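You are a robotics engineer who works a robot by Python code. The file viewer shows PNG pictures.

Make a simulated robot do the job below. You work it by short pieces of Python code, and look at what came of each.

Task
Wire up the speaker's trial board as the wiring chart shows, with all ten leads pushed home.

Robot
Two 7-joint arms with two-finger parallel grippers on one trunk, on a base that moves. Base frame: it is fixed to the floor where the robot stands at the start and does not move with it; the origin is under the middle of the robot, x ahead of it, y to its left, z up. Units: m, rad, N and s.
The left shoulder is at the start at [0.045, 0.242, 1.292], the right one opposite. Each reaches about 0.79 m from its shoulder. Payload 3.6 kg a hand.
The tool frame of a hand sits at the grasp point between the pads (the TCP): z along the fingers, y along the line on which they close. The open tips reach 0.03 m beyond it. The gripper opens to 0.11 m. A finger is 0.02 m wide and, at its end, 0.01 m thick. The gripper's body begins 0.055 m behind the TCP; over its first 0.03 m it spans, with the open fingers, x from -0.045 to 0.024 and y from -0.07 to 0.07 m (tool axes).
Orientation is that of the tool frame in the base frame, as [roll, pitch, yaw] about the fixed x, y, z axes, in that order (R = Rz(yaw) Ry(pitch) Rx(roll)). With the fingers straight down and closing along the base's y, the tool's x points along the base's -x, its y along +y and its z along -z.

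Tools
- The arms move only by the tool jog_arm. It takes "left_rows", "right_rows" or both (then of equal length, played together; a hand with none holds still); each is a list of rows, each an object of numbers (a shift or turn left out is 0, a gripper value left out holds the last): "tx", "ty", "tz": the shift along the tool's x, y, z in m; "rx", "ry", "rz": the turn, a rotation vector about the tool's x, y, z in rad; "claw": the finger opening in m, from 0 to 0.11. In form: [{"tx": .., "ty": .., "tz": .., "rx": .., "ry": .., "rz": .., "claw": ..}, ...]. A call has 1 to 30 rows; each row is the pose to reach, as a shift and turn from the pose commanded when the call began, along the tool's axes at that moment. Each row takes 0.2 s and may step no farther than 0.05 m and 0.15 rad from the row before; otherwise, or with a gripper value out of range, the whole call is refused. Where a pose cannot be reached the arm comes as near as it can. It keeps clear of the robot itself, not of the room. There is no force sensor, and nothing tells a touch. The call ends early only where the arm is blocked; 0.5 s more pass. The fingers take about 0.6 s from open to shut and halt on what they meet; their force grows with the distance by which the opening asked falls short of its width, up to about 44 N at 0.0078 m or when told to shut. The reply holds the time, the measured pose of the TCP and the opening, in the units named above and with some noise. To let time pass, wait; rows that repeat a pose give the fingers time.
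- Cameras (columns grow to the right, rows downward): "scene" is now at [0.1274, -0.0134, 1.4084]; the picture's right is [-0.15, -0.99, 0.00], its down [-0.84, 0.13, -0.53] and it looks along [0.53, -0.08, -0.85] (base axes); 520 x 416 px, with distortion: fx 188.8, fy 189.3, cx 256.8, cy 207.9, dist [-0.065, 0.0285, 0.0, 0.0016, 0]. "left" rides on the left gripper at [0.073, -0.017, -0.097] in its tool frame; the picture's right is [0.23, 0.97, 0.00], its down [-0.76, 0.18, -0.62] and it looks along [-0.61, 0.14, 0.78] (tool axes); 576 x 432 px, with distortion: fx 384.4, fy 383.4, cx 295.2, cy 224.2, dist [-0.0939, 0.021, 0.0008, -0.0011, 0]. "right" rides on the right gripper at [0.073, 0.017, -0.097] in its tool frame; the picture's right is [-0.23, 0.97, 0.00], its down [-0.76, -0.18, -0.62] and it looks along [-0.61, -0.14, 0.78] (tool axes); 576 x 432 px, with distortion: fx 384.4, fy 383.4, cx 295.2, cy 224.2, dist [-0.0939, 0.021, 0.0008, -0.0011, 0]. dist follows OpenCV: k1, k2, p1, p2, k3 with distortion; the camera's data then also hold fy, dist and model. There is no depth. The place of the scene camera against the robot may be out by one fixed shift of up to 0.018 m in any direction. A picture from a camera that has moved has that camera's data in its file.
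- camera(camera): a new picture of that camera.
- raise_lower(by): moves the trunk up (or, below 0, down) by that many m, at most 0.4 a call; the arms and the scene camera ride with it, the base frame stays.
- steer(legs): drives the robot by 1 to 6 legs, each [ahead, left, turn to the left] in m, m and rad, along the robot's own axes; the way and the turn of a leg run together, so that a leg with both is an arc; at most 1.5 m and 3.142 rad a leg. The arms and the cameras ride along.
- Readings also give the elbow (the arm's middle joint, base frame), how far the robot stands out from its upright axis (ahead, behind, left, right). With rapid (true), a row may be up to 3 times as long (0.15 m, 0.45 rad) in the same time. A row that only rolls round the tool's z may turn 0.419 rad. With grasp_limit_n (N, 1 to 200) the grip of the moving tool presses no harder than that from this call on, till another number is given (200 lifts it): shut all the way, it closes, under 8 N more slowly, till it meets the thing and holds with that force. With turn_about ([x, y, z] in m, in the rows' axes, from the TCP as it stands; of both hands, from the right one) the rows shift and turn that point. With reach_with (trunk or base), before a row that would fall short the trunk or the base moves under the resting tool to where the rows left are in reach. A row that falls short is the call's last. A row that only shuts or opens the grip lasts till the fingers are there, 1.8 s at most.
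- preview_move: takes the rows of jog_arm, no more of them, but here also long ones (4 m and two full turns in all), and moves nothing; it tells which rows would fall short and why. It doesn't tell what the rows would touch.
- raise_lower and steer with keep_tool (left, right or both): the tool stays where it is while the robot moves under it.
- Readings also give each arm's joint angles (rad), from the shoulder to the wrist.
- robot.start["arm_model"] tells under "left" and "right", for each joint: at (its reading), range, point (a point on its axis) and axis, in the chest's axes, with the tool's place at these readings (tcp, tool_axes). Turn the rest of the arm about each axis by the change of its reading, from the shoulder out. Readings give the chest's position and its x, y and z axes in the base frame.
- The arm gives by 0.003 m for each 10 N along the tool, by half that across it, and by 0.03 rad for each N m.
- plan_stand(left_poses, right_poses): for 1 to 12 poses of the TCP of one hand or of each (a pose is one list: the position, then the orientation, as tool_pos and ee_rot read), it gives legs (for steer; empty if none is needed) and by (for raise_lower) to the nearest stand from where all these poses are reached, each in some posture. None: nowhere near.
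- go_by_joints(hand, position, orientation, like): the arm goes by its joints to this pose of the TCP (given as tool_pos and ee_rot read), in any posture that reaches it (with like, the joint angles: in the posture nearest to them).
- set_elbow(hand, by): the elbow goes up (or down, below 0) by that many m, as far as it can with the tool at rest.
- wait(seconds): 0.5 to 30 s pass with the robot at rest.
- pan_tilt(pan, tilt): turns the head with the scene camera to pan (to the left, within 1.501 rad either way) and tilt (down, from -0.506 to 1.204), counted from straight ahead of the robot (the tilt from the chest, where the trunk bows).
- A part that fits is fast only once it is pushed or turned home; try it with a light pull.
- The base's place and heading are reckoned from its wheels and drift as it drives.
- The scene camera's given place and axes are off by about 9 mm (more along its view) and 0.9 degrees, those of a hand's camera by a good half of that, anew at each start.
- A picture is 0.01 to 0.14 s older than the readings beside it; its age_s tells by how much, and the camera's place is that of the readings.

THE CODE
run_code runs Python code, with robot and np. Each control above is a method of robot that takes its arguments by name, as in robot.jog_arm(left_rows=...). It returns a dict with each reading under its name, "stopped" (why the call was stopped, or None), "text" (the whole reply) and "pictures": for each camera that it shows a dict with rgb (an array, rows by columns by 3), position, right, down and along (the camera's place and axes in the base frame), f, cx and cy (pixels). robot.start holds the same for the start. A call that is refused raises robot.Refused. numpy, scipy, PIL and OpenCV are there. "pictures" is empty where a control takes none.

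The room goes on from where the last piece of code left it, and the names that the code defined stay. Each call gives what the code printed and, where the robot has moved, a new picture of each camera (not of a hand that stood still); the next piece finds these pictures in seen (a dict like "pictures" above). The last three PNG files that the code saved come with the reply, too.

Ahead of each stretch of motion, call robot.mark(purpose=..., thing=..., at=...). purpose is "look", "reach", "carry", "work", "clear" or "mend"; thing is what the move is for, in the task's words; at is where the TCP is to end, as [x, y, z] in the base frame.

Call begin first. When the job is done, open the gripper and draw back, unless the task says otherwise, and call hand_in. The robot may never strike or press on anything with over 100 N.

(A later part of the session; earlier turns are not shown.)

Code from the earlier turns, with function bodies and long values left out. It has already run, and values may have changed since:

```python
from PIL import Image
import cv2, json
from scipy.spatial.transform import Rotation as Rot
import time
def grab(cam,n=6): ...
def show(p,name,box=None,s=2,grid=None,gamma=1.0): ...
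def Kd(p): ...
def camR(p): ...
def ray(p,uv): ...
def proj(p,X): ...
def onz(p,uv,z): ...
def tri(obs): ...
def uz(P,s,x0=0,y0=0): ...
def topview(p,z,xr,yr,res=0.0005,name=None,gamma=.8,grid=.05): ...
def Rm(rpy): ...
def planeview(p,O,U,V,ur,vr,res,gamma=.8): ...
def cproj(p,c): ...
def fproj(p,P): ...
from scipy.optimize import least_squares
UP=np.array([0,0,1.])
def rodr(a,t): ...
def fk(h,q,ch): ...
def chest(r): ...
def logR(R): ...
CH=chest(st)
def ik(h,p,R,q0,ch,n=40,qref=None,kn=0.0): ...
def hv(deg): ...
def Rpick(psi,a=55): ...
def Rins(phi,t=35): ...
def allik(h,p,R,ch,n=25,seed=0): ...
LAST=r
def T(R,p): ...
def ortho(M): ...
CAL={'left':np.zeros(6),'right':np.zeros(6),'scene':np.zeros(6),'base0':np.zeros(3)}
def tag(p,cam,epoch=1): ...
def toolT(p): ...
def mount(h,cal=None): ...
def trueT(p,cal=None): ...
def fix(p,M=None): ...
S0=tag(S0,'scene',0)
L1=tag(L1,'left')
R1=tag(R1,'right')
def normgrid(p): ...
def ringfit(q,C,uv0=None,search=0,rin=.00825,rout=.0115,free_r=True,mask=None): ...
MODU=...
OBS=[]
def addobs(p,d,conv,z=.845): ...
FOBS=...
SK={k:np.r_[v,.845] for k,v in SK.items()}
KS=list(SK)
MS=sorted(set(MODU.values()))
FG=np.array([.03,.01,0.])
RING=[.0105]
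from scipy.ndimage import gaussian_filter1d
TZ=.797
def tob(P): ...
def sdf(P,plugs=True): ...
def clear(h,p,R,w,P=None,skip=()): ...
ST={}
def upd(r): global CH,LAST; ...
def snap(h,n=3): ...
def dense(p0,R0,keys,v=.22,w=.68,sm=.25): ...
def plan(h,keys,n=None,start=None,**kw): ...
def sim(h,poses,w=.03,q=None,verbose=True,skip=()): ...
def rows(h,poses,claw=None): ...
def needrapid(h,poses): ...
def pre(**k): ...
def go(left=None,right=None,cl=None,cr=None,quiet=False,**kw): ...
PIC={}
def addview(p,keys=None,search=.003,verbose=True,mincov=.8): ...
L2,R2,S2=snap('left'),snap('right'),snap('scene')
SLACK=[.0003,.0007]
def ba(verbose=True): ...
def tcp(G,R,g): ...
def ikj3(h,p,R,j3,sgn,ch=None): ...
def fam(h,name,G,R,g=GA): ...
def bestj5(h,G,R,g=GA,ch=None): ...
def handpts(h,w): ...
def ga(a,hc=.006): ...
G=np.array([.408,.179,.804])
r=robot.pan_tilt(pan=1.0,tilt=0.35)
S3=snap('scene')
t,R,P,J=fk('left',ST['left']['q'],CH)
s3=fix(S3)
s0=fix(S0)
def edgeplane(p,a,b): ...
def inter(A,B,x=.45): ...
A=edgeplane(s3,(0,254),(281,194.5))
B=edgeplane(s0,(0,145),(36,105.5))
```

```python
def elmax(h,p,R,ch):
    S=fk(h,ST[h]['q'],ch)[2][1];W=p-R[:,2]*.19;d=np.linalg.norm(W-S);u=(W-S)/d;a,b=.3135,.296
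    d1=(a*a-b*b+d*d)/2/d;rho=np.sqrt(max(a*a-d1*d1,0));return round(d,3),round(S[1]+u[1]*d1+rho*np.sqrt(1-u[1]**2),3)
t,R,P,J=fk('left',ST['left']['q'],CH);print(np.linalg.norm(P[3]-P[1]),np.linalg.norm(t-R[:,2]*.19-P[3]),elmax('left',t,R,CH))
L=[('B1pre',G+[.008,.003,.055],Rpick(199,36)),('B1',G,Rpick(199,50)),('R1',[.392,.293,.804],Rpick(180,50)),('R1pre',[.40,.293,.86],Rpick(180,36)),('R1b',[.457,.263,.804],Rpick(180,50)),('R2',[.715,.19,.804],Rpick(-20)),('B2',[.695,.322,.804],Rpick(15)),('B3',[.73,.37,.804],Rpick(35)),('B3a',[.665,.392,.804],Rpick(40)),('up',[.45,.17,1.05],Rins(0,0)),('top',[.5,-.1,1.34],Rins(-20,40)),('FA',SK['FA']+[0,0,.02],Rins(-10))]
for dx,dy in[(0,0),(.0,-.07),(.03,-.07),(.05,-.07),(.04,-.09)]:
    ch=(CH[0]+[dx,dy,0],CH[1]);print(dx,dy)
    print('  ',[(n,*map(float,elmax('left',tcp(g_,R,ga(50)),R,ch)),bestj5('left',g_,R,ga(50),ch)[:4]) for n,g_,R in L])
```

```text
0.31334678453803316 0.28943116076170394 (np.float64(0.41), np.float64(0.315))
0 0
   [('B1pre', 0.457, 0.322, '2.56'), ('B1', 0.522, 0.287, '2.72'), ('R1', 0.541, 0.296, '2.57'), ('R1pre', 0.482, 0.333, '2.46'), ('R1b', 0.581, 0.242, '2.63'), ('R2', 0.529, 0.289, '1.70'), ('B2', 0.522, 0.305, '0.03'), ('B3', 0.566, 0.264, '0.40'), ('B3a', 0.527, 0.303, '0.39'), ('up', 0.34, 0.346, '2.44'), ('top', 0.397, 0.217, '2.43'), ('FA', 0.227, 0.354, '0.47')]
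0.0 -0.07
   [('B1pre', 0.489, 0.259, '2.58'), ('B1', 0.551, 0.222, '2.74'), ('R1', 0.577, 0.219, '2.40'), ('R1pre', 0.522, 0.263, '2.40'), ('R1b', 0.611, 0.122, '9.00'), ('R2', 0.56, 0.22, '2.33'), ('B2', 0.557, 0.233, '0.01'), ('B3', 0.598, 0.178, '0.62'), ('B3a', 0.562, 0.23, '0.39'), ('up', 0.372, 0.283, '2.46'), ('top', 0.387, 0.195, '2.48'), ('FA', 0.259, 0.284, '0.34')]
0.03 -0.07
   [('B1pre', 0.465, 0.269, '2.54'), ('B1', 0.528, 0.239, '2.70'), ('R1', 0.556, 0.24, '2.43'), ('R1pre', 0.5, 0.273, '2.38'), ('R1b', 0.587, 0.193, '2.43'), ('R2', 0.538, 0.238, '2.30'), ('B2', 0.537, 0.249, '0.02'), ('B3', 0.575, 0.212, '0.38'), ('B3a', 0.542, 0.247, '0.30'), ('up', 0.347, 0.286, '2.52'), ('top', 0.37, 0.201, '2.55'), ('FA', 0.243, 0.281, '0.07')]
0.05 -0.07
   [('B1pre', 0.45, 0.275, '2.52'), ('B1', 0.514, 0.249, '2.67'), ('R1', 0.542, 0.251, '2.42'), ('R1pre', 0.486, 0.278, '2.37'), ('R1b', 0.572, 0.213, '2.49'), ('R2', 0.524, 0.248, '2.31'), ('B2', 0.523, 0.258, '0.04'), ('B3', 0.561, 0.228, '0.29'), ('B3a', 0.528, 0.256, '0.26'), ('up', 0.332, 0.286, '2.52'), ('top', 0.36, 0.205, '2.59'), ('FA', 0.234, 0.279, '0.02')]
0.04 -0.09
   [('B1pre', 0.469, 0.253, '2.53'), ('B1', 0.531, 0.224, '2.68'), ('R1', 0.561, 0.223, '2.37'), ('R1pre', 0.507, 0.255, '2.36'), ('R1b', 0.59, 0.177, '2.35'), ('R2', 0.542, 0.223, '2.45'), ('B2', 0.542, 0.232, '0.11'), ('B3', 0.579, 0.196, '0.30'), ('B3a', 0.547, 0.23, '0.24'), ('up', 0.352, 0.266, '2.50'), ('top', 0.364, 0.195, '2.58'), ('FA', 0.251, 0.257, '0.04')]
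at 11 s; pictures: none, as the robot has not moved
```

```python
L3=PIC['left'];ba(False)
robot.mark(purpose='mend',thing='stand clear of the window sill',at=(ST['left']['p']+[.03,-.08,0]).tolist())
r=robot.steer(legs=[[0.03,-0.08,0]]);upd(r);print(r['stopped'],r['robot x, y, heading'],r['stands out'])
r=robot.pan_tilt(pan=0.12,tilt=0.72);upd(r)
def tag(p,cam,epoch=2): p=dict(p);p['cam']=cam;p['epoch']=epoch;p['T0']=T(camR(p),p['position']);return p
CAL['base1']=np.zeros(3);CAL['scene2']=CAL['scene'].copy()
def trueT(p,cal=None):
    cal=cal or CAL
    if p['cam']=='scene':
        c=cal['scene'] if p['epoch']<2 else CAL['scene2'];M=p['T0']@T(Rot.from_rotvec(c[3:]).as_matrix(),c[:3])
    else: M=toolT(p)@mount(p['cam'],cal)
    for e in range(p['epoch'],2):
        b=cal['base%d'%e];M=T(rodr(UP,b[2]),[b[0],b[1],0])@M
    return M
def ba(verbose=True):
    pics={}
    for o in OBS: pics.setdefault(id(o['p']),(o['p'],[]))[1].append(o)
    G=[(p,np.array([KS.index(o['k']) for o in os]),np.array([o['uv'] for o in os]),np.array([o['w'] for o in os]),np.array([o.get('ang',np.nan) for o in os])) for p,os in pics.values()]
    x0=np.r_[CAL['left'],CAL['right'],CAL['scene'],CAL['base0'],FG,RING[0],np.ravel([SK[k][:2] for k in KS]),[np.mean([SK[k][2] for k in KS if MODU[k]==m]) for m in MS],CAL['base1']]
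    mi=np.array([MS.index(MODU[k]) for k in KS])
    def un(x): return dict(left=x[:6],right=x[6:12],scene=x[12:18],base0=x[18:21],base1=x[74:77]),x[21:24],x[24],np.c_[x[25:65].reshape(20,2),x[65:74][mi]]
    cal,fg,rg,S=un(x0);Ws=[]
    for p,ix,uv,w,ang in G:
        M=trueT(p,cal);c=(S[ix]-M[:3,3])@M[:3,:3];b=cproj(p,c).ravel();J=[];pv=np.array([0,0,.12])
        for i in range(3): e=np.eye(3)[i];J+=[cproj(p,c+e*SLACK[0]).ravel()-b,cproj(p,c+np.cross(e,c-pv)*SLACK[1]).ravel()-b]
        J=np.array(J).T;C=np.diag(np.repeat((.2/w)**2,2))+J@J.T;l,V=np.linalg.eigh(C);Ws.append(V@np.diag(l**-.5)@V.T)
    TT=[toolT(g[0]) if g[0]['cam']!='scene' and g[0]['epoch']==2 else None for g in G]
    def f(x,split=False):
        cal,fg,rg,S=un(x);out=[];o2=[];raw=[];Mm={h:mount(h,cal) for h in('left','right')}
        for (p,ix,uv,w,ang),Wm,tt in zip(G,Ws,TT):
            M=trueT(p,cal) if tt is None else tt@Mm[p['cam']];c=(S[ix]-M[:3,3])@M[:3,:3];e=(cproj(p,c)-uv).ravel();raw.append(e);out.append(Wm@e)
            ok=~np.isnan(ang)
            if ok.any(): o2.append((rg/np.linalg.norm(c[ok],axis=1)/ang[ok]-1)/.015)
        fo=[]
        for h,(fx,fy),uv in FOBS:
            M=Mm[h];X=np.array([np.sign(fx)*fg[1],fy+np.sign(fy)*fg[2],fg[0]]);fo.append((cproj(L1,(X-M[:3,3])@M[:3,:3])-uv)/.7)
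        pr=np.r_[x[:3]/.005,x[3:6]/.006,x[6:9]/.005,x[9:12]/.006,x[12:15]/.012,x[15:18]/.012,x[18:21]/.01,x[74:77]/.005,(fg-[.03,.01,0])/[.001,.0005,.001],(rg-.0105)/.001]
        if split: return raw,fo,pr
        return np.concatenate(out+o2+fo+[pr])
    o=least_squares(f,x0,x_scale=1e-3,loss='soft_l1',f_scale=2,max_nfev=12,ftol=1e-5)
    cal,fg,rg,S=un(o.x);CAL.update({k:v.copy() for k,v in cal.items()});FG[:]=fg;RING[0]=rg
    for i,k in enumerate(KS): SK[k]=S[i]
    sd=np.sqrt(np.abs(np.diag(np.linalg.pinv(o.jac.T@o.jac))))
    if verbose:
        raw,fo,pr=f(o.x,True)
        print('px rms',[(g[0]['cam'][0],len(g[1]),round(float(np.sqrt(np.mean(r**2))),2)) for g,r in zip(G,raw)][-14:])
        print('finger',np.round(np.array(fo).ravel()*.7,1))
        for k,sl in [('left',slice(0,6)),('right',slice(6,12)),('base1',slice(74,77))]: print(k,(CAL[k]*1e3).round(1),(sd[sl]*1e3).round(1))
        print('FG',FG*1e3,'ring',rg*1e3,'z',dict(zip(MS,(o.x[65:74]*1e3).round(1).tolist())),'sd',(sd[65:74]*1e3).round(1))
L4,R4,S4=snap('left'),snap('right'),snap('scene');PIC.update(left=L4,right=R4)
addview(L4,search=.006);addview(R4,search=.006);ba()
print(ST['left'],ST['right'],CH)
```

```text
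None [0.1014, -0.2819, 0.0] [0.519, 0.317, 0.576, 0.565]
left [('FA', [-0.6, 0.3], 1.006), ('FB', [-0.7, 0.1], 1.005), ('FC', [-0.7, 0.1], 1.004), ('FIN', [-0.7, 0.2], 1.008), ('TP', [-0.2, -0.2], 1.006), ('TI', [-0.2, -0.3], 1.006), ('RO', [0.3, -0.2], 1.006)]
right []
px rms [('l', 6, 0.19), ('r', 8, 0.08), ('l', 8, 0.12), ('r', 3, 0.24), ('s', 18, 0.15), ('s', 20, 0.13), ('l', 6, 0.24), ('r', 1, 0.35), ('l', 4, 0.44), ('l', 7, 0.23)]
finger [ 0.1  0.3 -0.1 -0.3  0.2 -0.5 -0.4  0.1 -0.  -0.1 -0.1  0.2 -0.3  0.1  0.6  0.1]
left [  0.4 -12.7  -7.3   7.   -5.3 -15. ] [0.8 0.4 1.  1.5 3.  1.9]
right [-4.7  2.  -0.2 -0.8  9.2 -1.4] [0.7 0.5 1.2 2.4 2.4 1.8]
base1 [-0.6 -0.3  0.7] [0.5 0.7 1.3]
FG [29.6952  9.5895 -0.0652] ring 10.721402476029759 z {'A': 851.0, 'B': 879.7, 'C': 842.4, 'F': 843.0, 'M': 856.5, 'O': 872.2, 'R': 838.8, 'T': 840.6, 'W': 844.5} sd [3.4 4.3 1.5 1.4 1.4 4.1 1.6 1.4 1.5]
{'p': array([0.4823, 0.0393, 0.9315]), 'R': array([[-0.8892, -0.2283, -0.3965],
       [-0.1949,  0.9731, -0.1231],
       [ 0.4139, -0.0322, -0.9097]]), 'w': 0.0429, 'q': array([ 1.951,  1.058, -2.159,  1.843,  2.47 , -1.691,  1.381]), 'el': array([0.3434, 0.2237, 1.2141])} {'p': array([ 0.441 , -0.5096,  0.9548]), 'R': array([[-1.    , -0.0028, -0.0025],
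       [-0.0028,  1.    , -0.0012],
       [ 0.0025, -0.0012, -1.    ]]), 'w': 0.1099, 'q': array([ 1.539,  1.079, -1.562,  2.396, -2.321,  1.861, -2.41 ]), 'el': array([ 0.3412, -0.7806,  1.1611])} (array([ 0.1506, -0.2802,  1.1921]), array([[ 0.9898, -0.0021,  0.1426],
       [ 0.0021,  1.    ,  0.0003],
       [-0.1426,  0.    ,  0.9898]]))
at 14 s; pictures: scene, right, left
```

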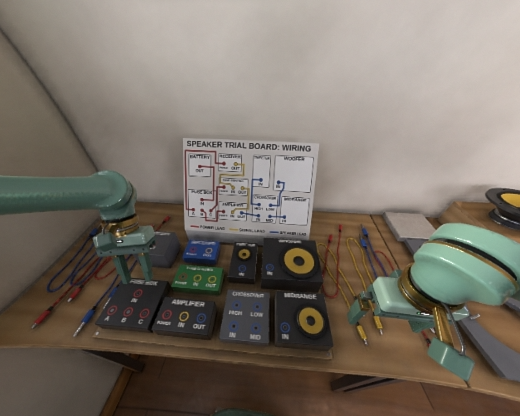

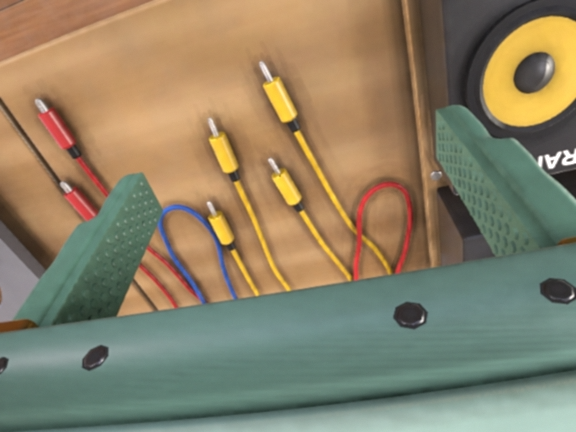

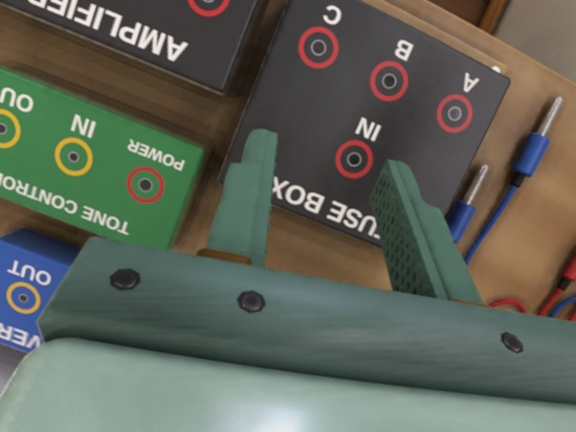

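```python
from scipy.ndimage import map_coordinates
DIM={'b':dict(rb=.007,Lb=.029,rp=.0031,Lp=.030),'r':dict(rb=.006,Lb=.029,rp=.0027,Lp=.0095),'y':dict(rb=.0062,Lb=.028,rp=.0018,Lp=.014)}
def fingermask(p,w,grow=2,Mrel=None):
    "pixels that the own fingers and body cover"
    M=mount(p['cam']);m=np.zeros(p['rgb'].shape[:2],np.uint8)
    for s in(-1,1):
        for z0,z1,t in((-.06,.0305,.0105),(-.06,.011,.017)):
            X=np.array([(x,s*(w/2+y),z) for x in(-.01,.01) for y in(-.0005,t) for z in np.linspace(z0,z1,5)])
            uv=cproj(p,(X-M[:3,3])@M[:3,:3]);cv2.fillConvexPoly(m,cv2.convexHull(np.round(uv).astype(np.int32)),1)
    poly={'left':[(0,260),(50,220),(92,237),(576,318),(576,432),(0,432)],'right':[(0,330),(576,238),(576,432),(0,432)]}[p['cam']]
    cv2.fillPoly(m,[np.array(poly,np.int32)],1)
    return cv2.dilate(m,np.ones((2*grow+1,2*grow+1),np.uint8))>0
def plugedges(p,M,S,u,D):
    "silhouette samples: pixel, outward normal, kind"
    S=(S-M[:3,3])@M[:3,:3];u=u@M[:3,:3];c=-S+u*(S@u);dc=np.linalg.norm(c);c/=dc;s=np.cross(u,c);P=[];N=[];K=[]
    for r,ts,k in((D['rb'],np.linspace(-D['Lb']+.003,-.003,12),0),(D['rp'],np.linspace(.003,D['Lp']-.004,max(2,int(D['Lp0']/.003))),1)):
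        al=r/dc
        for sg in(-1,1):
            n=c*al+sg*s*np.sqrt(1-al*al)
            for t in ts: P.append(S+u*t+n*r);N.append(n);K.append(k)
    for t,o,rin in((0,1,D['rp']),(-D['Lb'],-1,.0037)):
        C=S+u*t;facing=(-C@u)*o>0
        for f in(-.86,-.78,-.7,.7,.78,.86) if rin>.003 or facing else (-.85,-.72,-.6,.6,.72,.85):
            P.append(C+D['rb']*(f*s+np.sqrt(1-f*f)*c));N.append(u*o);K.append(2)
    vd=S+u*D['Lp'];vd/=np.linalg.norm(vd);e=u-vd*(u@vd);e/=np.linalg.norm(e);rt=D['rp']*.5
    P.append(S+u*(D['Lp']-rt)+e*rt);N.append(e);K.append(3)
    P=np.array(P);uv=cproj(p,P);n=cproj(p,P+np.array(N)*1e-4)-uv;K=np.array(K)
    ax=cproj(p,S+u*1e-3)-cproj(p,S);ax/=np.linalg.norm(ax);pp_=np.array([-ax[1],ax[0]])
    n=np.where((K<2)[:,None],np.sign(n@pp_)[:,None]*pp_,np.sign(n@ax)[:,None]*ax)
    return uv,n,K
def findedges(p,uv,n,rng,mask,K):
    ts=np.arange(-rng-1.5,rng+1.51,.25);X=uv[:,None]+ts[None,:,None]*n[:,None];im=p.setdefault('fl',p['rgb'].astype(np.float32))
    tg=np.c_[-n[:,1],n[:,0]][:,None]
    I=sum(np.stack([map_coordinates(im[...,c],[(X+tg*o)[...,1],(X+tg*o)[...,0]],order=1,mode='nearest') for c in range(3)],-1) for o in(-.7,0,.7))/3
    g=np.linalg.norm(gaussian_filter1d(I,2.6,axis=1,order=1),axis=2)*4
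    g2=g*np.exp(-.5*(ts/(rng*1.1))**2);g2[:,:5]=0;g2[:,-5:]=0;i=g2.argmax(1);off=[];H,W=im.shape[:2];wt=[]
    for a,k in enumerate(i):
        lo=max(k-3,1);k=lo+g[a,lo:min(k+4,len(ts)-1)].argmax();y0,y1,y2=g[a,k-1:k+2];den=y0-2*y1+y2
        off.append(ts[k]+(np.clip(.5*(y0-y2)/den,-1,1)*.25 if den<0 else 0));wt.append(min(1,y1/10)**2*(y1>=max(y0,y2)))
    wt=np.array(wt);ins=(uv[:,0]>3)&(uv[:,0]<W-4)&(uv[:,1]>3)&(uv[:,1]<H-4);wt*=ins
    if mask is not None: wt*=~mask[np.clip(uv[:,1].round().astype(int),0,H-1),np.clip(uv[:,0].round().astype(int),0,W-1)]
    return uv+np.array(off)[:,None]*n,wt
def plugfit(views,col,S,u,free=(),prior=None,rngs=(5,3,2,1.5),draw=None,zoom=5):
    "views: (picture, camera pose in the frame of S,u, mask)"
    D=dict(DIM[col]);D['Lp0']=D['Lp'];S=np.array(S,float);u=np.array(u,float)/np.linalg.norm(u)
    a=np.cross(u,[.3,.5,.81]);a/=np.linalg.norm(a);b=np.cross(u,a);S0_,u0=S.copy(),u.copy()
    def un(x):
        v=u0+a*x[3]*.03+b*x[4]*.03;d=dict(D)
        for i,k in enumerate(free): d[k]=D[k]+x[5+i]*1e-3
        return S0_+x[:3]*1e-3,v/np.linalg.norm(v),d
    x=np.zeros(5+len(free))
    for rng in rngs:
        E=[]
        for p,M,m in views:
            uv,n,K=plugedges(p,M,*un(x));e,w=findedges(p,uv,n,rng,m,K);E.append((e,n,w*np.array([1,.8,1,1.5])[K]))
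        def f(x):
            S,u,d=un(x);o=[((plugedges(p,M,S,u,d)[0]-e)*n).sum(1)*w/.4 for (p,M,m),(e,n,w) in zip(views,E)]
            o=np.concatenate(o);o=np.sign(o)*np.sqrt(np.log1p(o**2/2)*2) if rng<4 else np.sign(o)*np.sqrt(2*(np.sqrt(1+o**2)-1))
            return np.r_[o,x[:5]/15,x[5:]/1.,prior(S,u) if prior else []]
        o=least_squares(f,x,max_nfev=25);x=o.x
    S,u,d=un(x);cov=np.linalg.pinv(o.jac.T@o.jac);ims=[];rs=[]
    for (p,M,m),(e,n,w) in zip(views,E):
        uv=plugedges(p,M,S,u,d)[0];res=((uv-e)*n).sum(1)[w>.3];rs.append((len(res),round(float(np.median(np.abs(res))),2) if len(res) else None))
        if draw:
            c=uv.mean(0);H,W=p['rgb'].shape[:2];hw=int(300/zoom*1.4);x0=int(np.clip(c[0]-hw*.7,0,W-hw*1.4));y0=int(np.clip(c[1]-hw,0,H-2*hw))
            im=show(p,'t.png',(x0,y0,x0+int(1.4*hw),y0+2*hw),zoom,20,.8)
            for q,e_,w_ in zip(uv,e,w):
                cv2.circle(im,tuple(((q-[x0,y0]+.5)*zoom).astype(int).tolist()),2,(0,255,0) if w_>.3 else (120,120,120),-1)
                if w_>.3: cv2.circle(im,tuple(((e_-[x0,y0]+.5)*zoom).astype(int).tolist()),1,(255,0,255),-1)
            ims.append(im)
    if draw: Image.fromarray(np.hstack(ims)).save(draw)
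    return dict(S=S,u=u,D={k:round(float(d[k])*1e3,2) for k in free},sd=np.sqrt(np.diag(cov))[:3].round(2),res=rs,tip=S+u*d['Lp'])
def wv(p): return (p,trueT(p),fingermask(p,p.get('w',.11)) if p['cam']!='scene' else None)
def fromclicks(p,back,tip,col,z=None):
    z=z or TZ+DIM[col]['rb'];q=fix(p);a=onz(q,back,z);b=onz(q,tip,z);u=(b-a)/np.linalg.norm(b-a)
    return (a+b)/2+u*(DIM[col]['Lb']-DIM[col]['Lp'])/2,u
L3['w']=.0429
S,u=fromclicks(L3,uz((1010,402),2.5),uz((1102,198),2.5),'b')
f=plugfit([wv(L3),wv(L4)],'b',S,u,free=('rb','Lb','rp','Lp'),draw='a.png');print(f)
S,u=fromclicks(R4,(289,121),(262,62),'y')
f2=plugfit([wv(R4),wv(R2),wv(R1)],'y',S,u,free=('rb','Lb','rp','Lp'),draw='b.png');print(f2)
S,u=fromclicks(R4,(70,147),(38,99),'r')
f3=plugfit([wv(R4),wv(R1)],'r',S,u,free=('rb','Lb','rp','Lp'),draw='c.png');print(f3)
```

```text
{'S': array([0.3871, 0.1789, 0.8042]), 'u': array([-0.998 , -0.0601,  0.0184]), 'D': {'rb': 7.32, 'Lb': 29.35, 'rp': 2.1, 'Lp': 29.65}, 'sd': array([0.13, 0.13, 0.26]), 'res': [(51, 0.14), (52, 0.16)], 'tip': array([0.3575, 0.1771, 0.8047])}
{'S': array([ 0.4413, -0.5242,  0.806 ]), 'u': array([-0.9764, -0.2158,  0.0041]), 'D': {'rb': 5.88, 'Lb': 27.44, 'rp': 1.66, 'Lp': 12.67}, 'sd': array([0.21, 0.09, 0.32]), 'res': [(45, 0.17), (44, 0.11), (45, 1.45)], 'tip': array([ 0.429 , -0.527 ,  0.8061])}
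{'S': array([ 0.4286, -0.6922,  0.7917]), 'u': array([-0.985 , -0.1409, -0.0995]), 'D': {'rb': 4.73, 'Lb': 28.31, 'rp': 2.66, 'Lp': 9.44}, 'sd': array([1.55, 5.19, 6.7 ]), 'res': [(40, 0.18), (40, 1.21)], 'tip': array([ 0.4193, -0.6935,  0.7907])}
at 14 s; pictures: b.png, t.png, c.png
```

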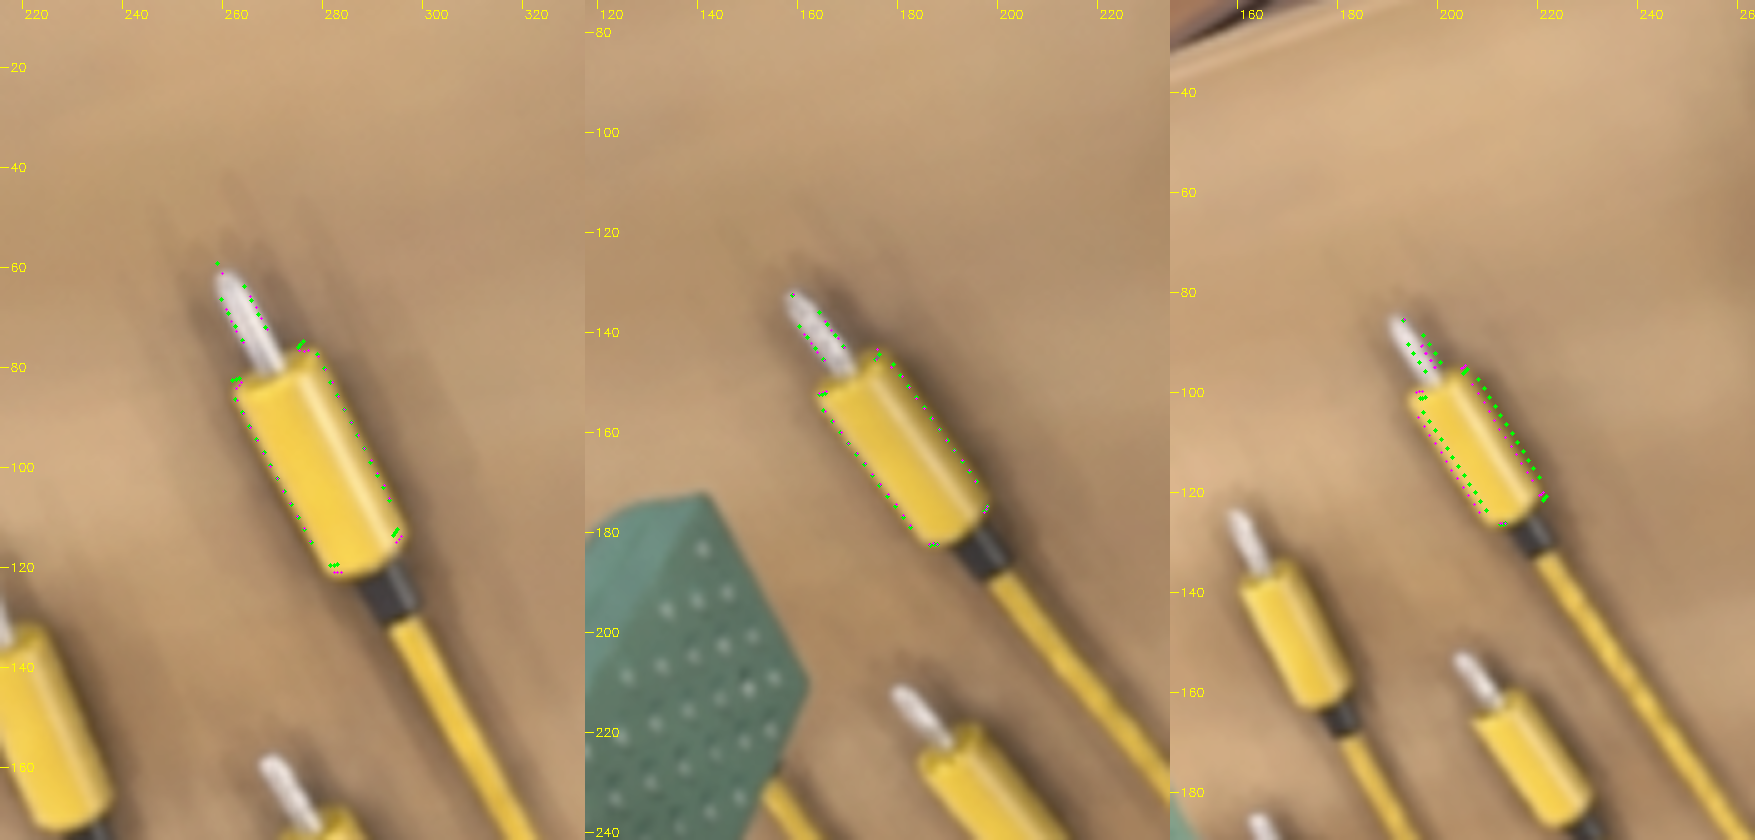

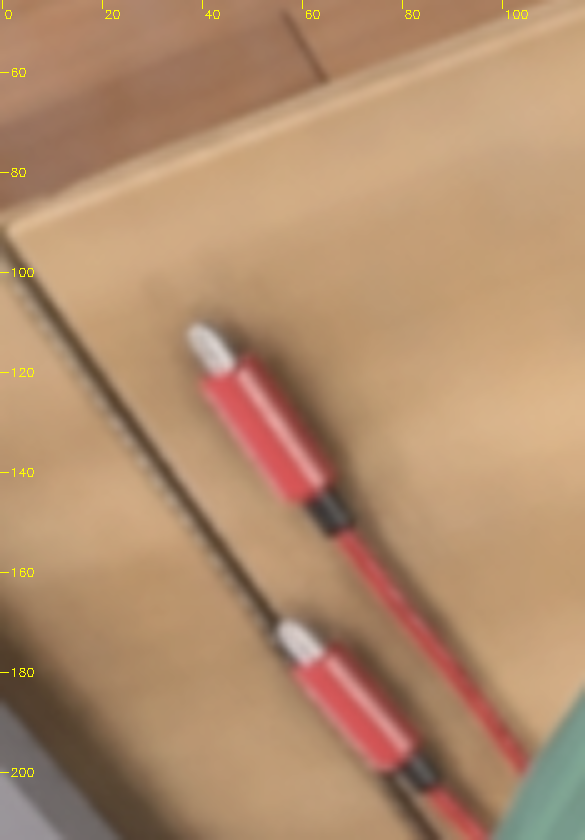

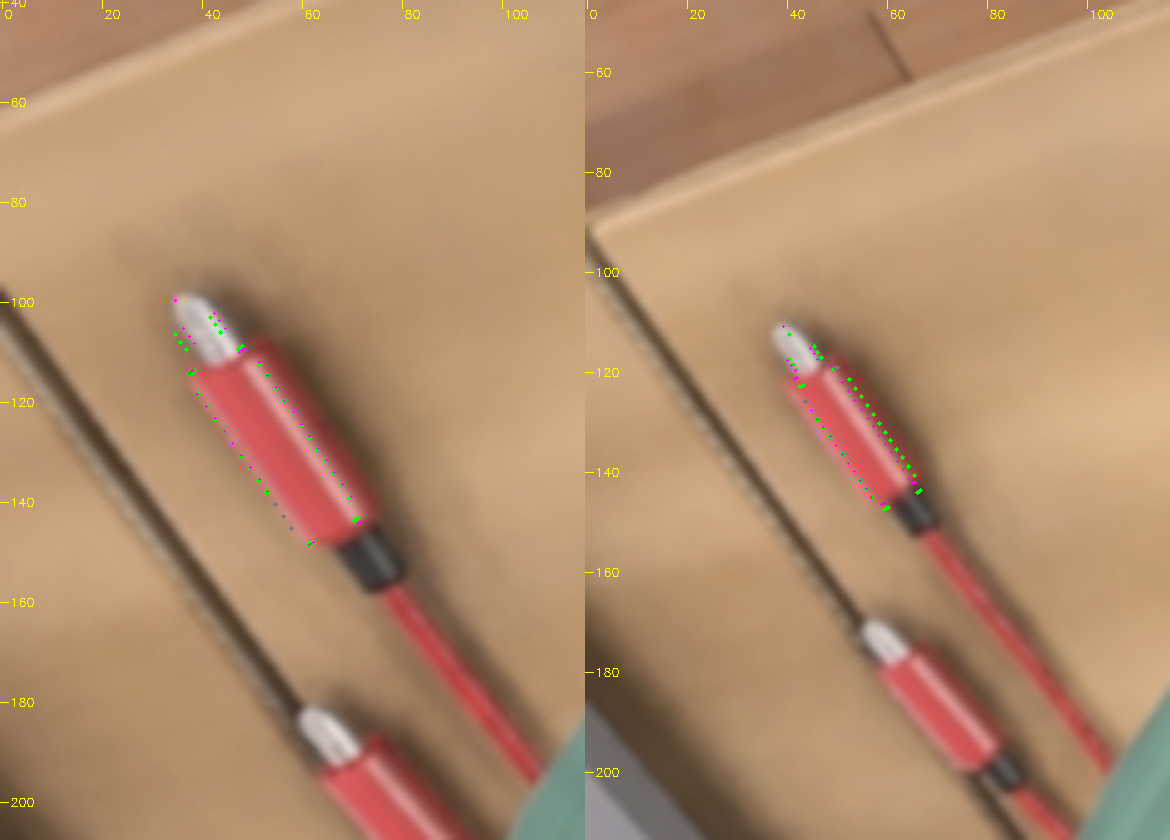

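```python
def show(p,name,box=None,s=2,grid=None,gamma=1.0):
    im=p['rgb'] if isinstance(p,dict) else p
    if box is None: box=(0,0,im.shape[1],im.shape[0])
    x0,y0,x1,y1=box;c=im[y0:y1,x0:x1]
    if gamma!=1: c=(255*(c/255.)**gamma).astype(np.uint8)
    c=cv2.resize(c,None,fx=s,fy=s,interpolation=cv2.INTER_CUBIC)
    if grid:
        for x in range((x0+grid-1)//grid*grid,x1,grid):
            X=int((x-x0+.5)*s); cv2.line(c,(X,0),(X,8),(255,255,0),1); cv2.putText(c,str(x),(X+2,18),0,.4,(255,255,0),1)
        for y in range((y0+grid-1)//grid*grid,y1,grid):
            Y=int((y-y0+.5)*s); cv2.line(c,(0,Y),(8,Y),(255,255,0),1); cv2.putText(c,str(y),(10,Y+4),0,.4,(255,255,0),1)
    if name and name!='t.png': Image.fromarray(c).save(name)
    return c
def chroma(I,col):
    R,G,B=I[...,0],I[...,1],I[...,2];s=R+G+B+40
    return {'r':(R-G)/s/.3,'b':(B-np.maximum(R,G*1.0))/s/.22,'y':(np.minimum(R,G)-B)/s/.25}[col]
CURCOL=['b']
def findedges(p,uv,n,rng,mask,K):
    ts=np.arange(-rng-4,rng+4.01,.25);X=uv[:,None]+ts[None,:,None]*n[:,None];im=p.setdefault('fl',p['rgb'].astype(np.float32))
    tg=np.c_[-n[:,1],n[:,0]][:,None]
    I=sum(np.stack([map_coordinates(im[...,c],[(X+tg*o)[...,1],(X+tg*o)[...,0]],order=1,mode='nearest') for c in range(3)],-1) for o in(-.7,0,.7))/3
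    g=np.linalg.norm(gaussian_filter1d(I,2.6,axis=1,order=1),axis=2)*4;C=chroma(I,CURCOL[0]);off=[];wt=[];H,W=im.shape[:2]
    gc=-gaussian_filter1d(C,2.6,axis=1,order=1)*4;ks=np.arange(16,len(ts)-16);pri=np.exp(-.5*(ts[ks]/(rng*1.3))**2)
    for a in range(len(uv)):
        if K[a] in(0,2):
            sc=np.array([C[a,k-9:k-2].mean()-C[a,k+4:k+16].max() for k in ks]);j=(np.maximum(sc,0)*pri).argmax();k=ks[j]
            y=gc[a]/max(gc[a,k-5:k+6].max(),1e-6)+g[a]/max(g[a,k-5:k+6].max(),15);k=k-5+y[k-5:k+6].argmax();w=np.clip(sc[j]/.25,0,1)
        else:
            y=g[a];k=ks[(y[ks]*pri).argmax()];k=k-2+y[k-2:k+3].argmax();w=min(1,y[k]/10)**2*(.25 if K[a]==1 else 1)
        y0,y1,y2=y[k-1:k+2];den=y0-2*y1+y2;off.append(ts[k]+(np.clip(.5*(y0-y2)/den,-1,1)*.25 if den<0 else 0));wt.append(w)
    wt=np.array(wt);wt*=(uv[:,0]>3)&(uv[:,0]<W-4)&(uv[:,1]>3)&(uv[:,1]<H-4)
    if mask is not None: wt*=~mask[np.clip(uv[:,1].round().astype(int),0,H-1),np.clip(uv[:,0].round().astype(int),0,W-1)]
    return uv+np.array(off)[:,None]*n,wt
_pf=plugfit
def pfit(views,col,*a,**k): CURCOL[0]=col;return _pf(views,col,*a,**k)
def sdf(P,plugs=True,_old=sdf):
    d=_old(P,plugs);e=np.stack([.372-P[:,1],np.maximum(1.15-P[:,2],P[:,2]-1.23)],1);d['sill']=np.linalg.norm(np.maximum(e,0),axis=1)+np.minimum(e.max(1),0);d['wall']=.415-P[:,1];return d
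f=pfit([wv(L3),wv(L4)],'b',f['S'],f['u'],free=('rb','Lb','Lp'));print(f)
G=f['S']-.020*f['u']
Rp=Rpick(199,50);pp=tcp(G,Rp,ga(50));Rq=Rpick(199,38);pre1=tcp(G+[.01,.004,.05],Rq,ga(50))
mid=(np.array([.445,.155,.925]),Rot.from_rotvec(.6*logR(Rq@ST['left']['R'].T)).as_matrix()@ST['left']['R'])
a=plan('left',[mid,(pre1,Rq)],v=.16);q=sim('left',a,w=.04)
b=plan('left',[(pp,Rp)],start=a[-1]);q=sim('left',b,q=q,skip=('table',))
t=robot.preview_move(left_rows=rows('left',a+b))['text'];print(t)
if t.startswith('every'):
    robot.mark(purpose='reach',thing='blue speaker lead (crossover LOW to woofer IN)',at=pp.tolist())
    go(left=a,cl=.03)
    addview(PIC['left'],search=.003)
    f=pfit([wv(PIC['left']),wv(L3),wv(L4)],'b',f['S'],f['u'],free=('rb','Lb','Lp'),draw='a.png',zoom=4);print(f)
```

```text
{'S': array([0.3871, 0.1791, 0.8041]), 'u': array([-0.999 , -0.0451, -0.0019]), 'D': {'rb': 7.45, 'Lb': 28.92, 'Lp': 29.86}, 'sd': array([0.13, 0.22, 0.41]), 'res': [(31, 0.17), (37, 0.22)], 'tip': array([0.3573, 0.1777, 0.804 ])}
left n 11 err 0.0001 dq 0.07 margin 0.25 q [ 1.83  1.23 -2.27  1.49  2.61 -1.91  1.06] el [0.3  0.25 1.18] {'finger': (0.0252, 'F', 8), 'body': (0.0438, 'B', 8), 'cam': (0.1486, 'B', 10), 'wrist': (0.0908, 'B', 10), 'arm': (0.0536, 'sill', 6)}
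left n 7 err 0.0000 dq 0.09 margin 0.03 q [ 1.58  1.01 -2.3   1.17  2.83 -1.97  0.91] el [0.35 0.21 1.15] {'finger': (0.0214, 'F', 5), 'body': (0.0054, 'F', 6), 'cam': (0.094, 'B', 6), 'wrist': (0.0454, 'B', 6), 'arm': (0.0564, 'sill', 0)}
every row is in reach
left t 16.6 p [0.4281 0.1875 0.8784] err mm [ 0.8 -0.   0.6] rot mrad [ 3.3 -1.3 -2.3] w 0.0303 q [ 1.72  1.26 -2.12  1.5   2.59 -1.97  1.12] el [0.29 0.25 1.18] rd [-0.9  0.5  0.2]
["left joints allow a turn about the tool's z of: [4.363, -1.92]"]
left [('FA', [0.1, -0.1], 1.0), ('FB', [0.0, -0.0], 0.997)]
{'S': array([0.3881, 0.1786, 0.8048]), 'u': array([-0.999 , -0.041 , -0.0194]), 'D': {'rb': 7.35, 'Lb': 28.42, 'Lp': 30.57}, 'sd': array([0.09, 0.09, 0.23]), 'res': [(27, 0.16), (31, 0.42), (37, 0.17)], 'tip': array([0.3575, 0.1773, 0.8042])}
at 17 s; pictures: scene, left, a.png
```

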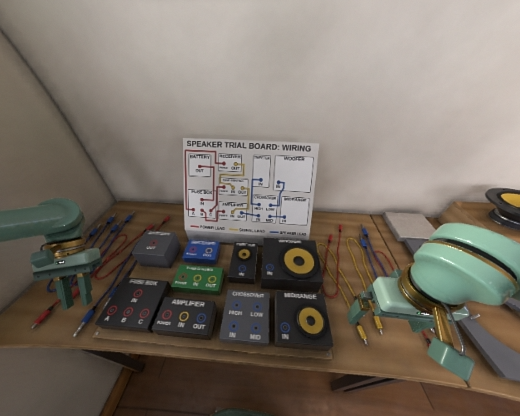

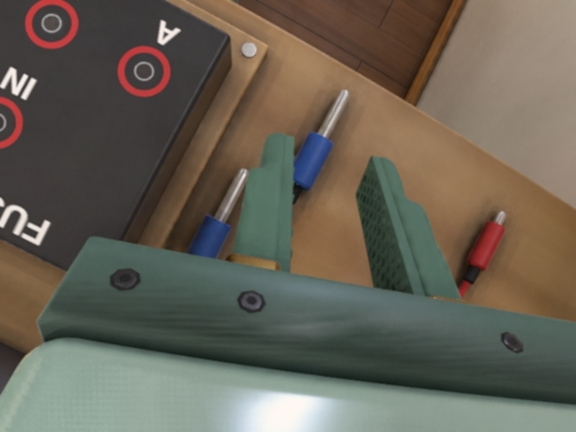

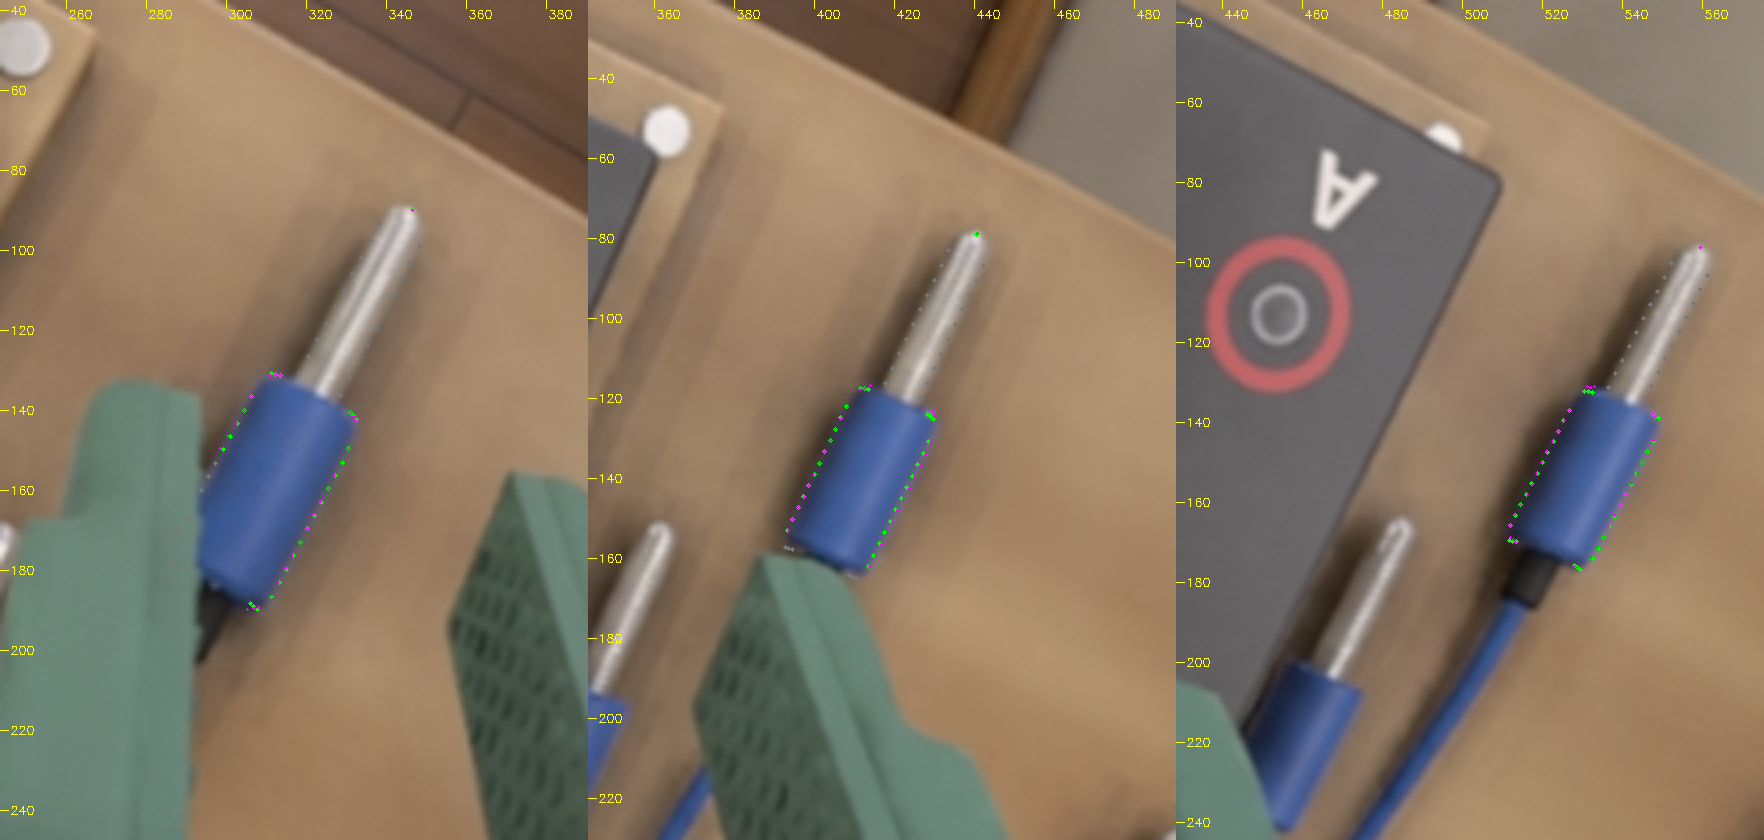

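```python
DIM['b'].update(rb=.0072,Lb=.0286,Lp=.030)
L5=PIC['left']
G=f['S']-.020*f['u'];G[2]=.8043
pp=tcp(G,Rp,ga(50))
b=plan('left',[(pp+[0,0,.015],Rp),(pp,Rp,.4)],v=.12,sm=.15);sim('left',b,skip=('table',))
go(left=b+[b[-1]]*2,cl=[.03]*(len(b)+1)+[0])
L6=PIC['left']
def mview(p): return (p,mount(p['cam']),fingermask(p,p['w']))
def dtool(a): a=np.radians(a);return np.array([np.cos(a),0,np.sin(a)])
Tt=toolT(L6);print('plug expected in tool',Tt[:3,:3].T@(G-Tt[:3,3]))
g=pfit([mview(L6)],'b',ga(50)+.02*dtool(50),dtool(50),prior=lambda S,u:[S[1]/.0002,u[1]/.005],draw='a.png');print(g,np.degrees(np.arctan2(g['u'][2],g['u'][0])),ga(50)+.02*dtool(50))
```

```text
left n 6 err 0.0001 dq 0.13 margin 0.06 q [ 1.51  1.03 -2.16  1.16  2.8  -2.04  0.97] el [0.34 0.22 1.14] {'finger': (0.0208, 'F', 3), 'body': (0.0048, 'F', 5), 'cam': (0.0933, 'B', 5), 'wrist': (0.0448, 'B', 5), 'arm': (0.0549, 'sill', 0)}
left t 18.6 p [0.4211 0.1854 0.8271] err mm [-1.6  1.   1.8] rot mrad [-3.8  5.5  1.9] w 0.0132 q [ 1.46  1.05 -2.06  1.17  2.78 -2.09  1.02] el [0.34 0.22 1.13] rd [-0.  -0.8 -1.7]
["left joints allow a turn about the tool's z of: [4.712, -2.094]"]
plug expected in tool [-0.0084 -0.0014  0.0256]
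{'S': array([ 0.0086, -0.0001,  0.0427]), 'u': array([ 0.6349, -0.0031,  0.7726]), 'D': {}, 'sd': array([0.37, 0.19, 0.94]), 'res': [(9, 0.13)], 'tip': array([ 0.0276, -0.0002,  0.0659])} 50.58899460146364 [0.0068 0.     0.0407]
at 19 s; pictures: scene, left, a.png
```

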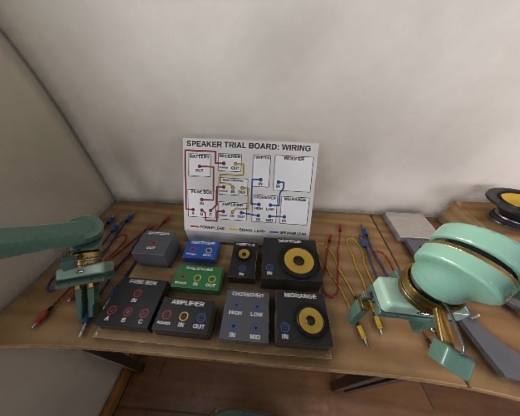

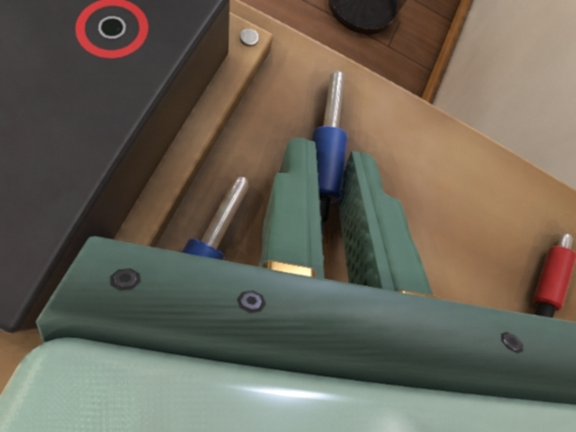

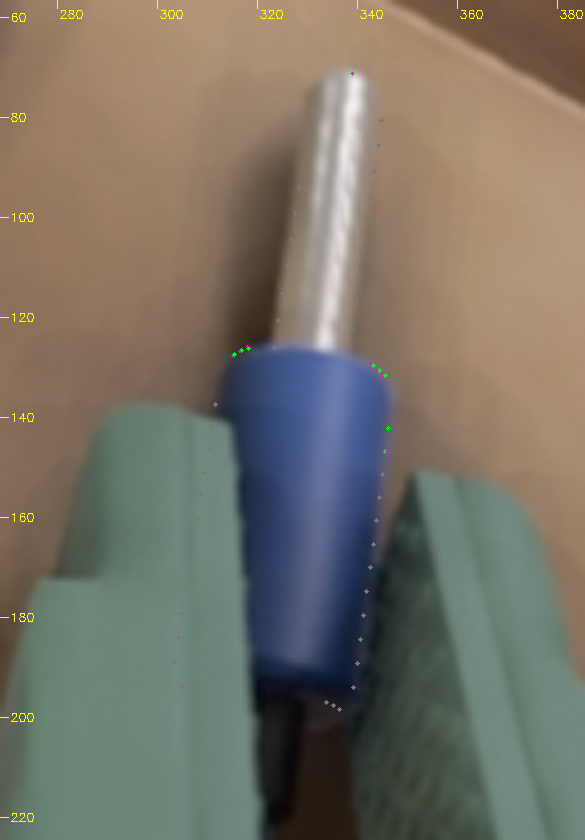

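```python
def slerpR(A,B,f): return Rot.from_rotvec(f*logR(B@A.T)).as_matrix()@A
gA=ga(50);Rt=Rins(-25,40)
R0_=ST['left']['R'];p0=ST['left']['p']
keys=[(p0+[0,0,.025],R0_,.6),(tcp([.42,.185,.90],Rpick(199,30),gA),Rpick(199,30)),(tcp([.45,.19,1.08],Rins(0,8),gA),Rins(0,8)),(tcp([.47,.16,1.36],Rins(-10,40),gA),Rins(-10,40)),(tcp([.47,-.15,1.39],Rt,gA),Rt,1.02)]
a=plan('left',keys);sim('left',a,w=.013,skip=('table',))
t=robot.preview_move(left_rows=rows('left',a))['text'];print(t,needrapid('left',a))
if t.startswith('every'):
    robot.mark(purpose='carry',thing='blue speaker lead (crossover LOW to woofer IN)',at=a[-1][0].tolist())
    go(left=a)
    S5=snap('scene');show(S5,'s.png',None,3,20,.8)
```

```text
left n 27 err 0.0002 dq 0.36 margin 0.02 q [ 2.75  0.76 -1.46  1.87  2.7  -1.93  1.48] el [0.29 0.15 1.4 ] {'finger': (0.03, 'F', 0), 'body': (0.0069, 'F', 0), 'cam': (0.0961, 'B', 0), 'wrist': (0.0473, 'B', 0), 'arm': (0.0298, 'sill', 9)}
every row is in reach False
left t 24.4 p [ 0.4485 -0.1414  1.4008] err mm [-2.6 -0.2 -4.7] rot mrad [ 2.9 -1.8  1.2] w 0.0133 q [ 2.65  0.74 -1.32  1.9   2.69 -2.03  1.59] el [0.31 0.15 1.39] rd [-0.2 -2.   1.1]
["left joints allow a turn about the tool's z of: [5.061, -1.571]"]
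at 26 s; pictures: scene, left, s.png
```

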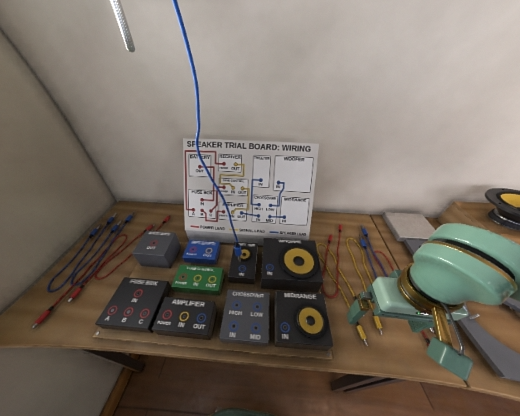

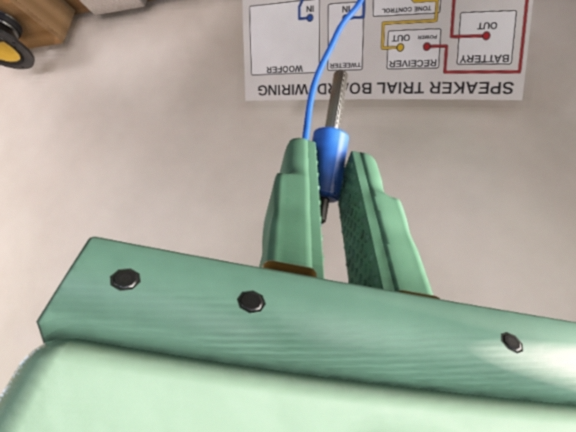

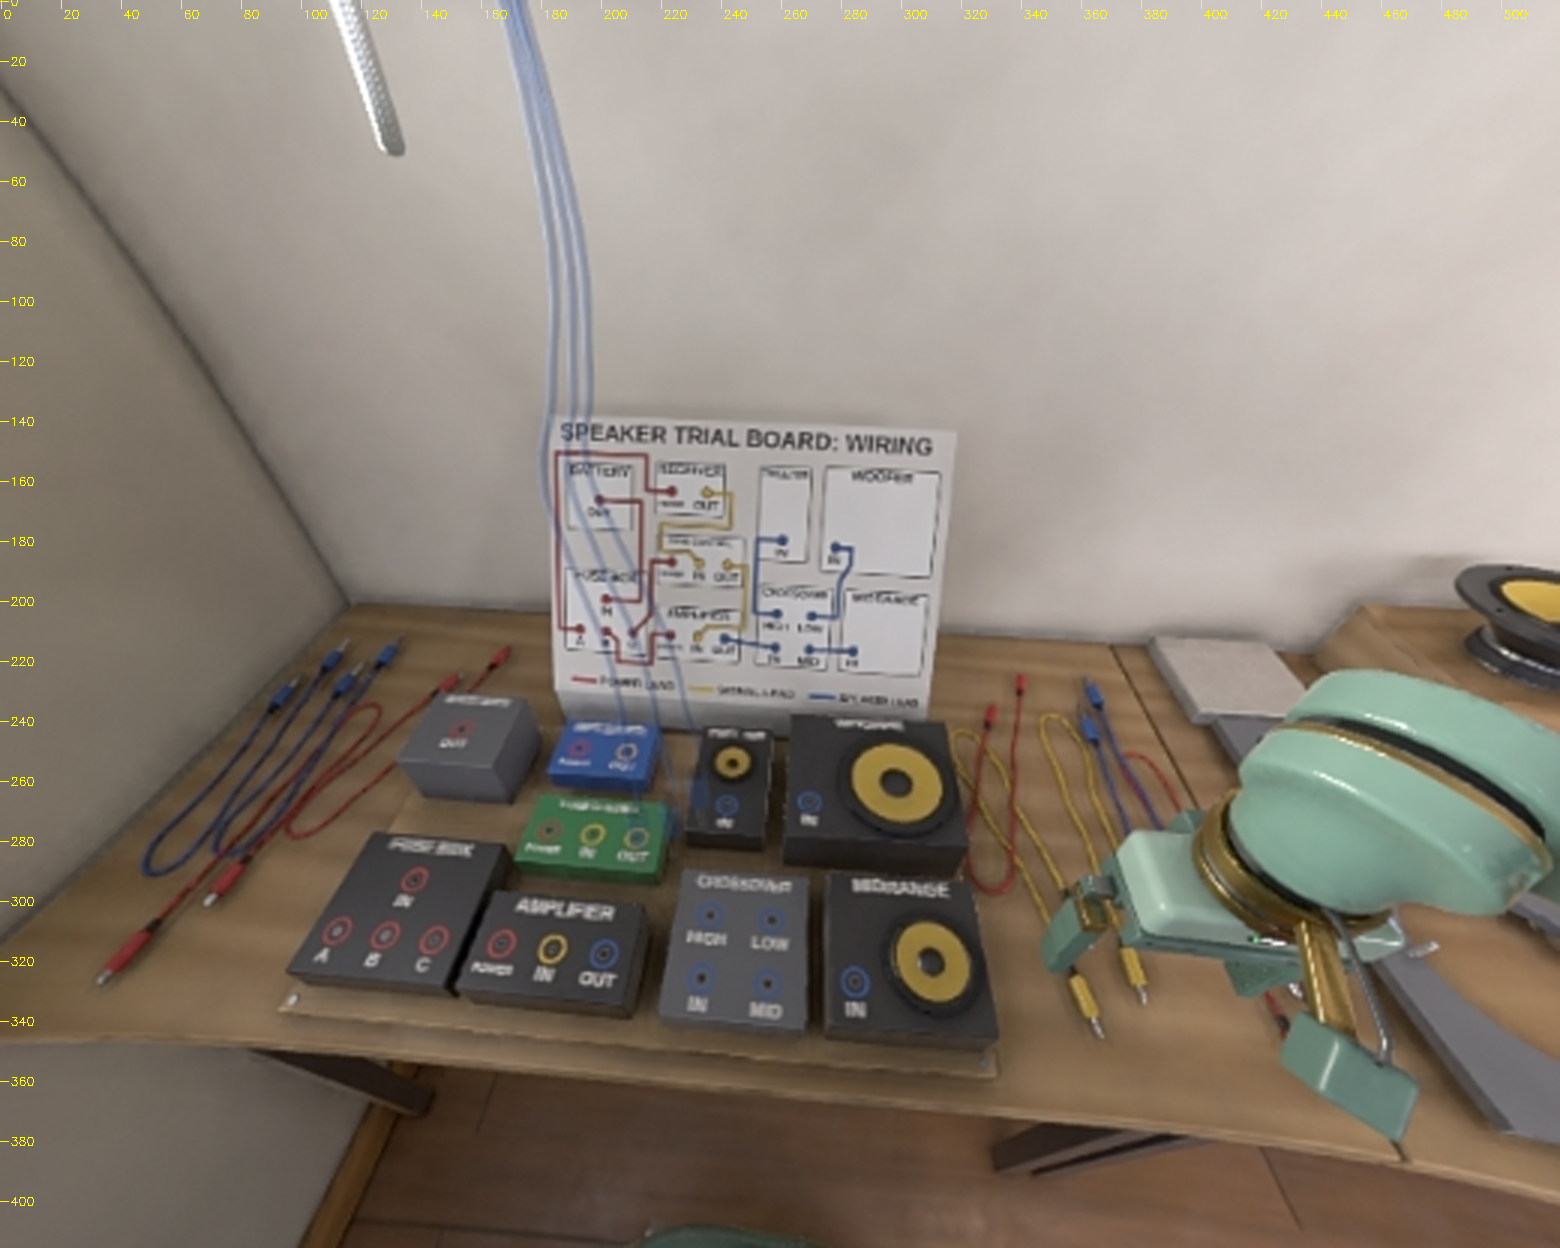

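```python
seq=[];t0=time.time()
for i in range(16):
    r=robot.camera(camera='scene');seq.append((time.time()-t0,r['pictures']['scene']['rgb']))
print([round(s[0],2) for s in seq]);print(r)
ims=[show(s[1],None,(170,130,290,320),1.6,None,.8) for s in seq]
Image.fromarray(np.vstack([np.hstack(ims[:8]),np.hstack(ims[8:])])).save('a.png')
```

```text
[4.69, 5.86, 6.88, 7.94, 9.3, 10.37, 11.55, 12.91, 14.06, 15.27, 16.35, 17.5, 18.69, 19.74, 20.96, 22.15]
{'stopped': None, 'text': 'taken', 'taken': '', 'pictures': {'scene': {'position': array([ 0.2812, -0.2669,  1.3353]), 'right': array([ 0.1223, -0.9925, -0.0001]), 'down': array([-0.6557, -0.0807, -0.7507]), 'along': array([ 0.7451,  0.0919, -0.6606]), 'f': 188.8, 'cx': 256.8, 'cy': 207.9, 'fy': 189.3, 'dist': array([-0.065 ,  0.0285,  0.    ,  0.0016,  0.    ]), 'model': 'radial', 'age_s': 0.031, 'rgb': array([[[125, 113, 102],
        [126, 115, 105],
        [126, 117, 106],
        ...,
        [208, 199, 192],
        [209, 199, 193],
        [212, 201, 195]],

       [[124, 113, 102],
        [124, 114, 103],
        [124, 115, 104],
        ...,
        [209, 199, 193],
        [211, 201, 195],
        [213, 202, 195]],

       [[123, 114, 102],
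        [124, 115, 103],
        [124, 114, 103],
        ...,
        [212, 202, 195],
        [212, 202, 194],
        [213, 203, 195]],

       ...,

       [[ 91,  83,  74],
        [ 93,  84,  74],
        [ 93,  85,  74],
        ...,
        [ 82,  56,  43],
        [ 83,  57,  43],
        [ 83,  57,  44]],

       [[ 93,  84,  74],
        [ 92,  84,  73],
        [ 93,  84,  74],
        ...,
        [ 86,  60,  46],
        [ 83,  57,  44],
        [ 85,  59,  45]],

       [[ 93,  84,  74],
        [ 93,  84,  73],
        [ 93,  84,  73],
        ...,
        [ 89,  63,  50],
        [ 87,  60,  47],
        [ 88,  60,  48]]], shape=(416, 520, 3), dtype=uint8)}}}
at 32 s; pictures: a.png
```

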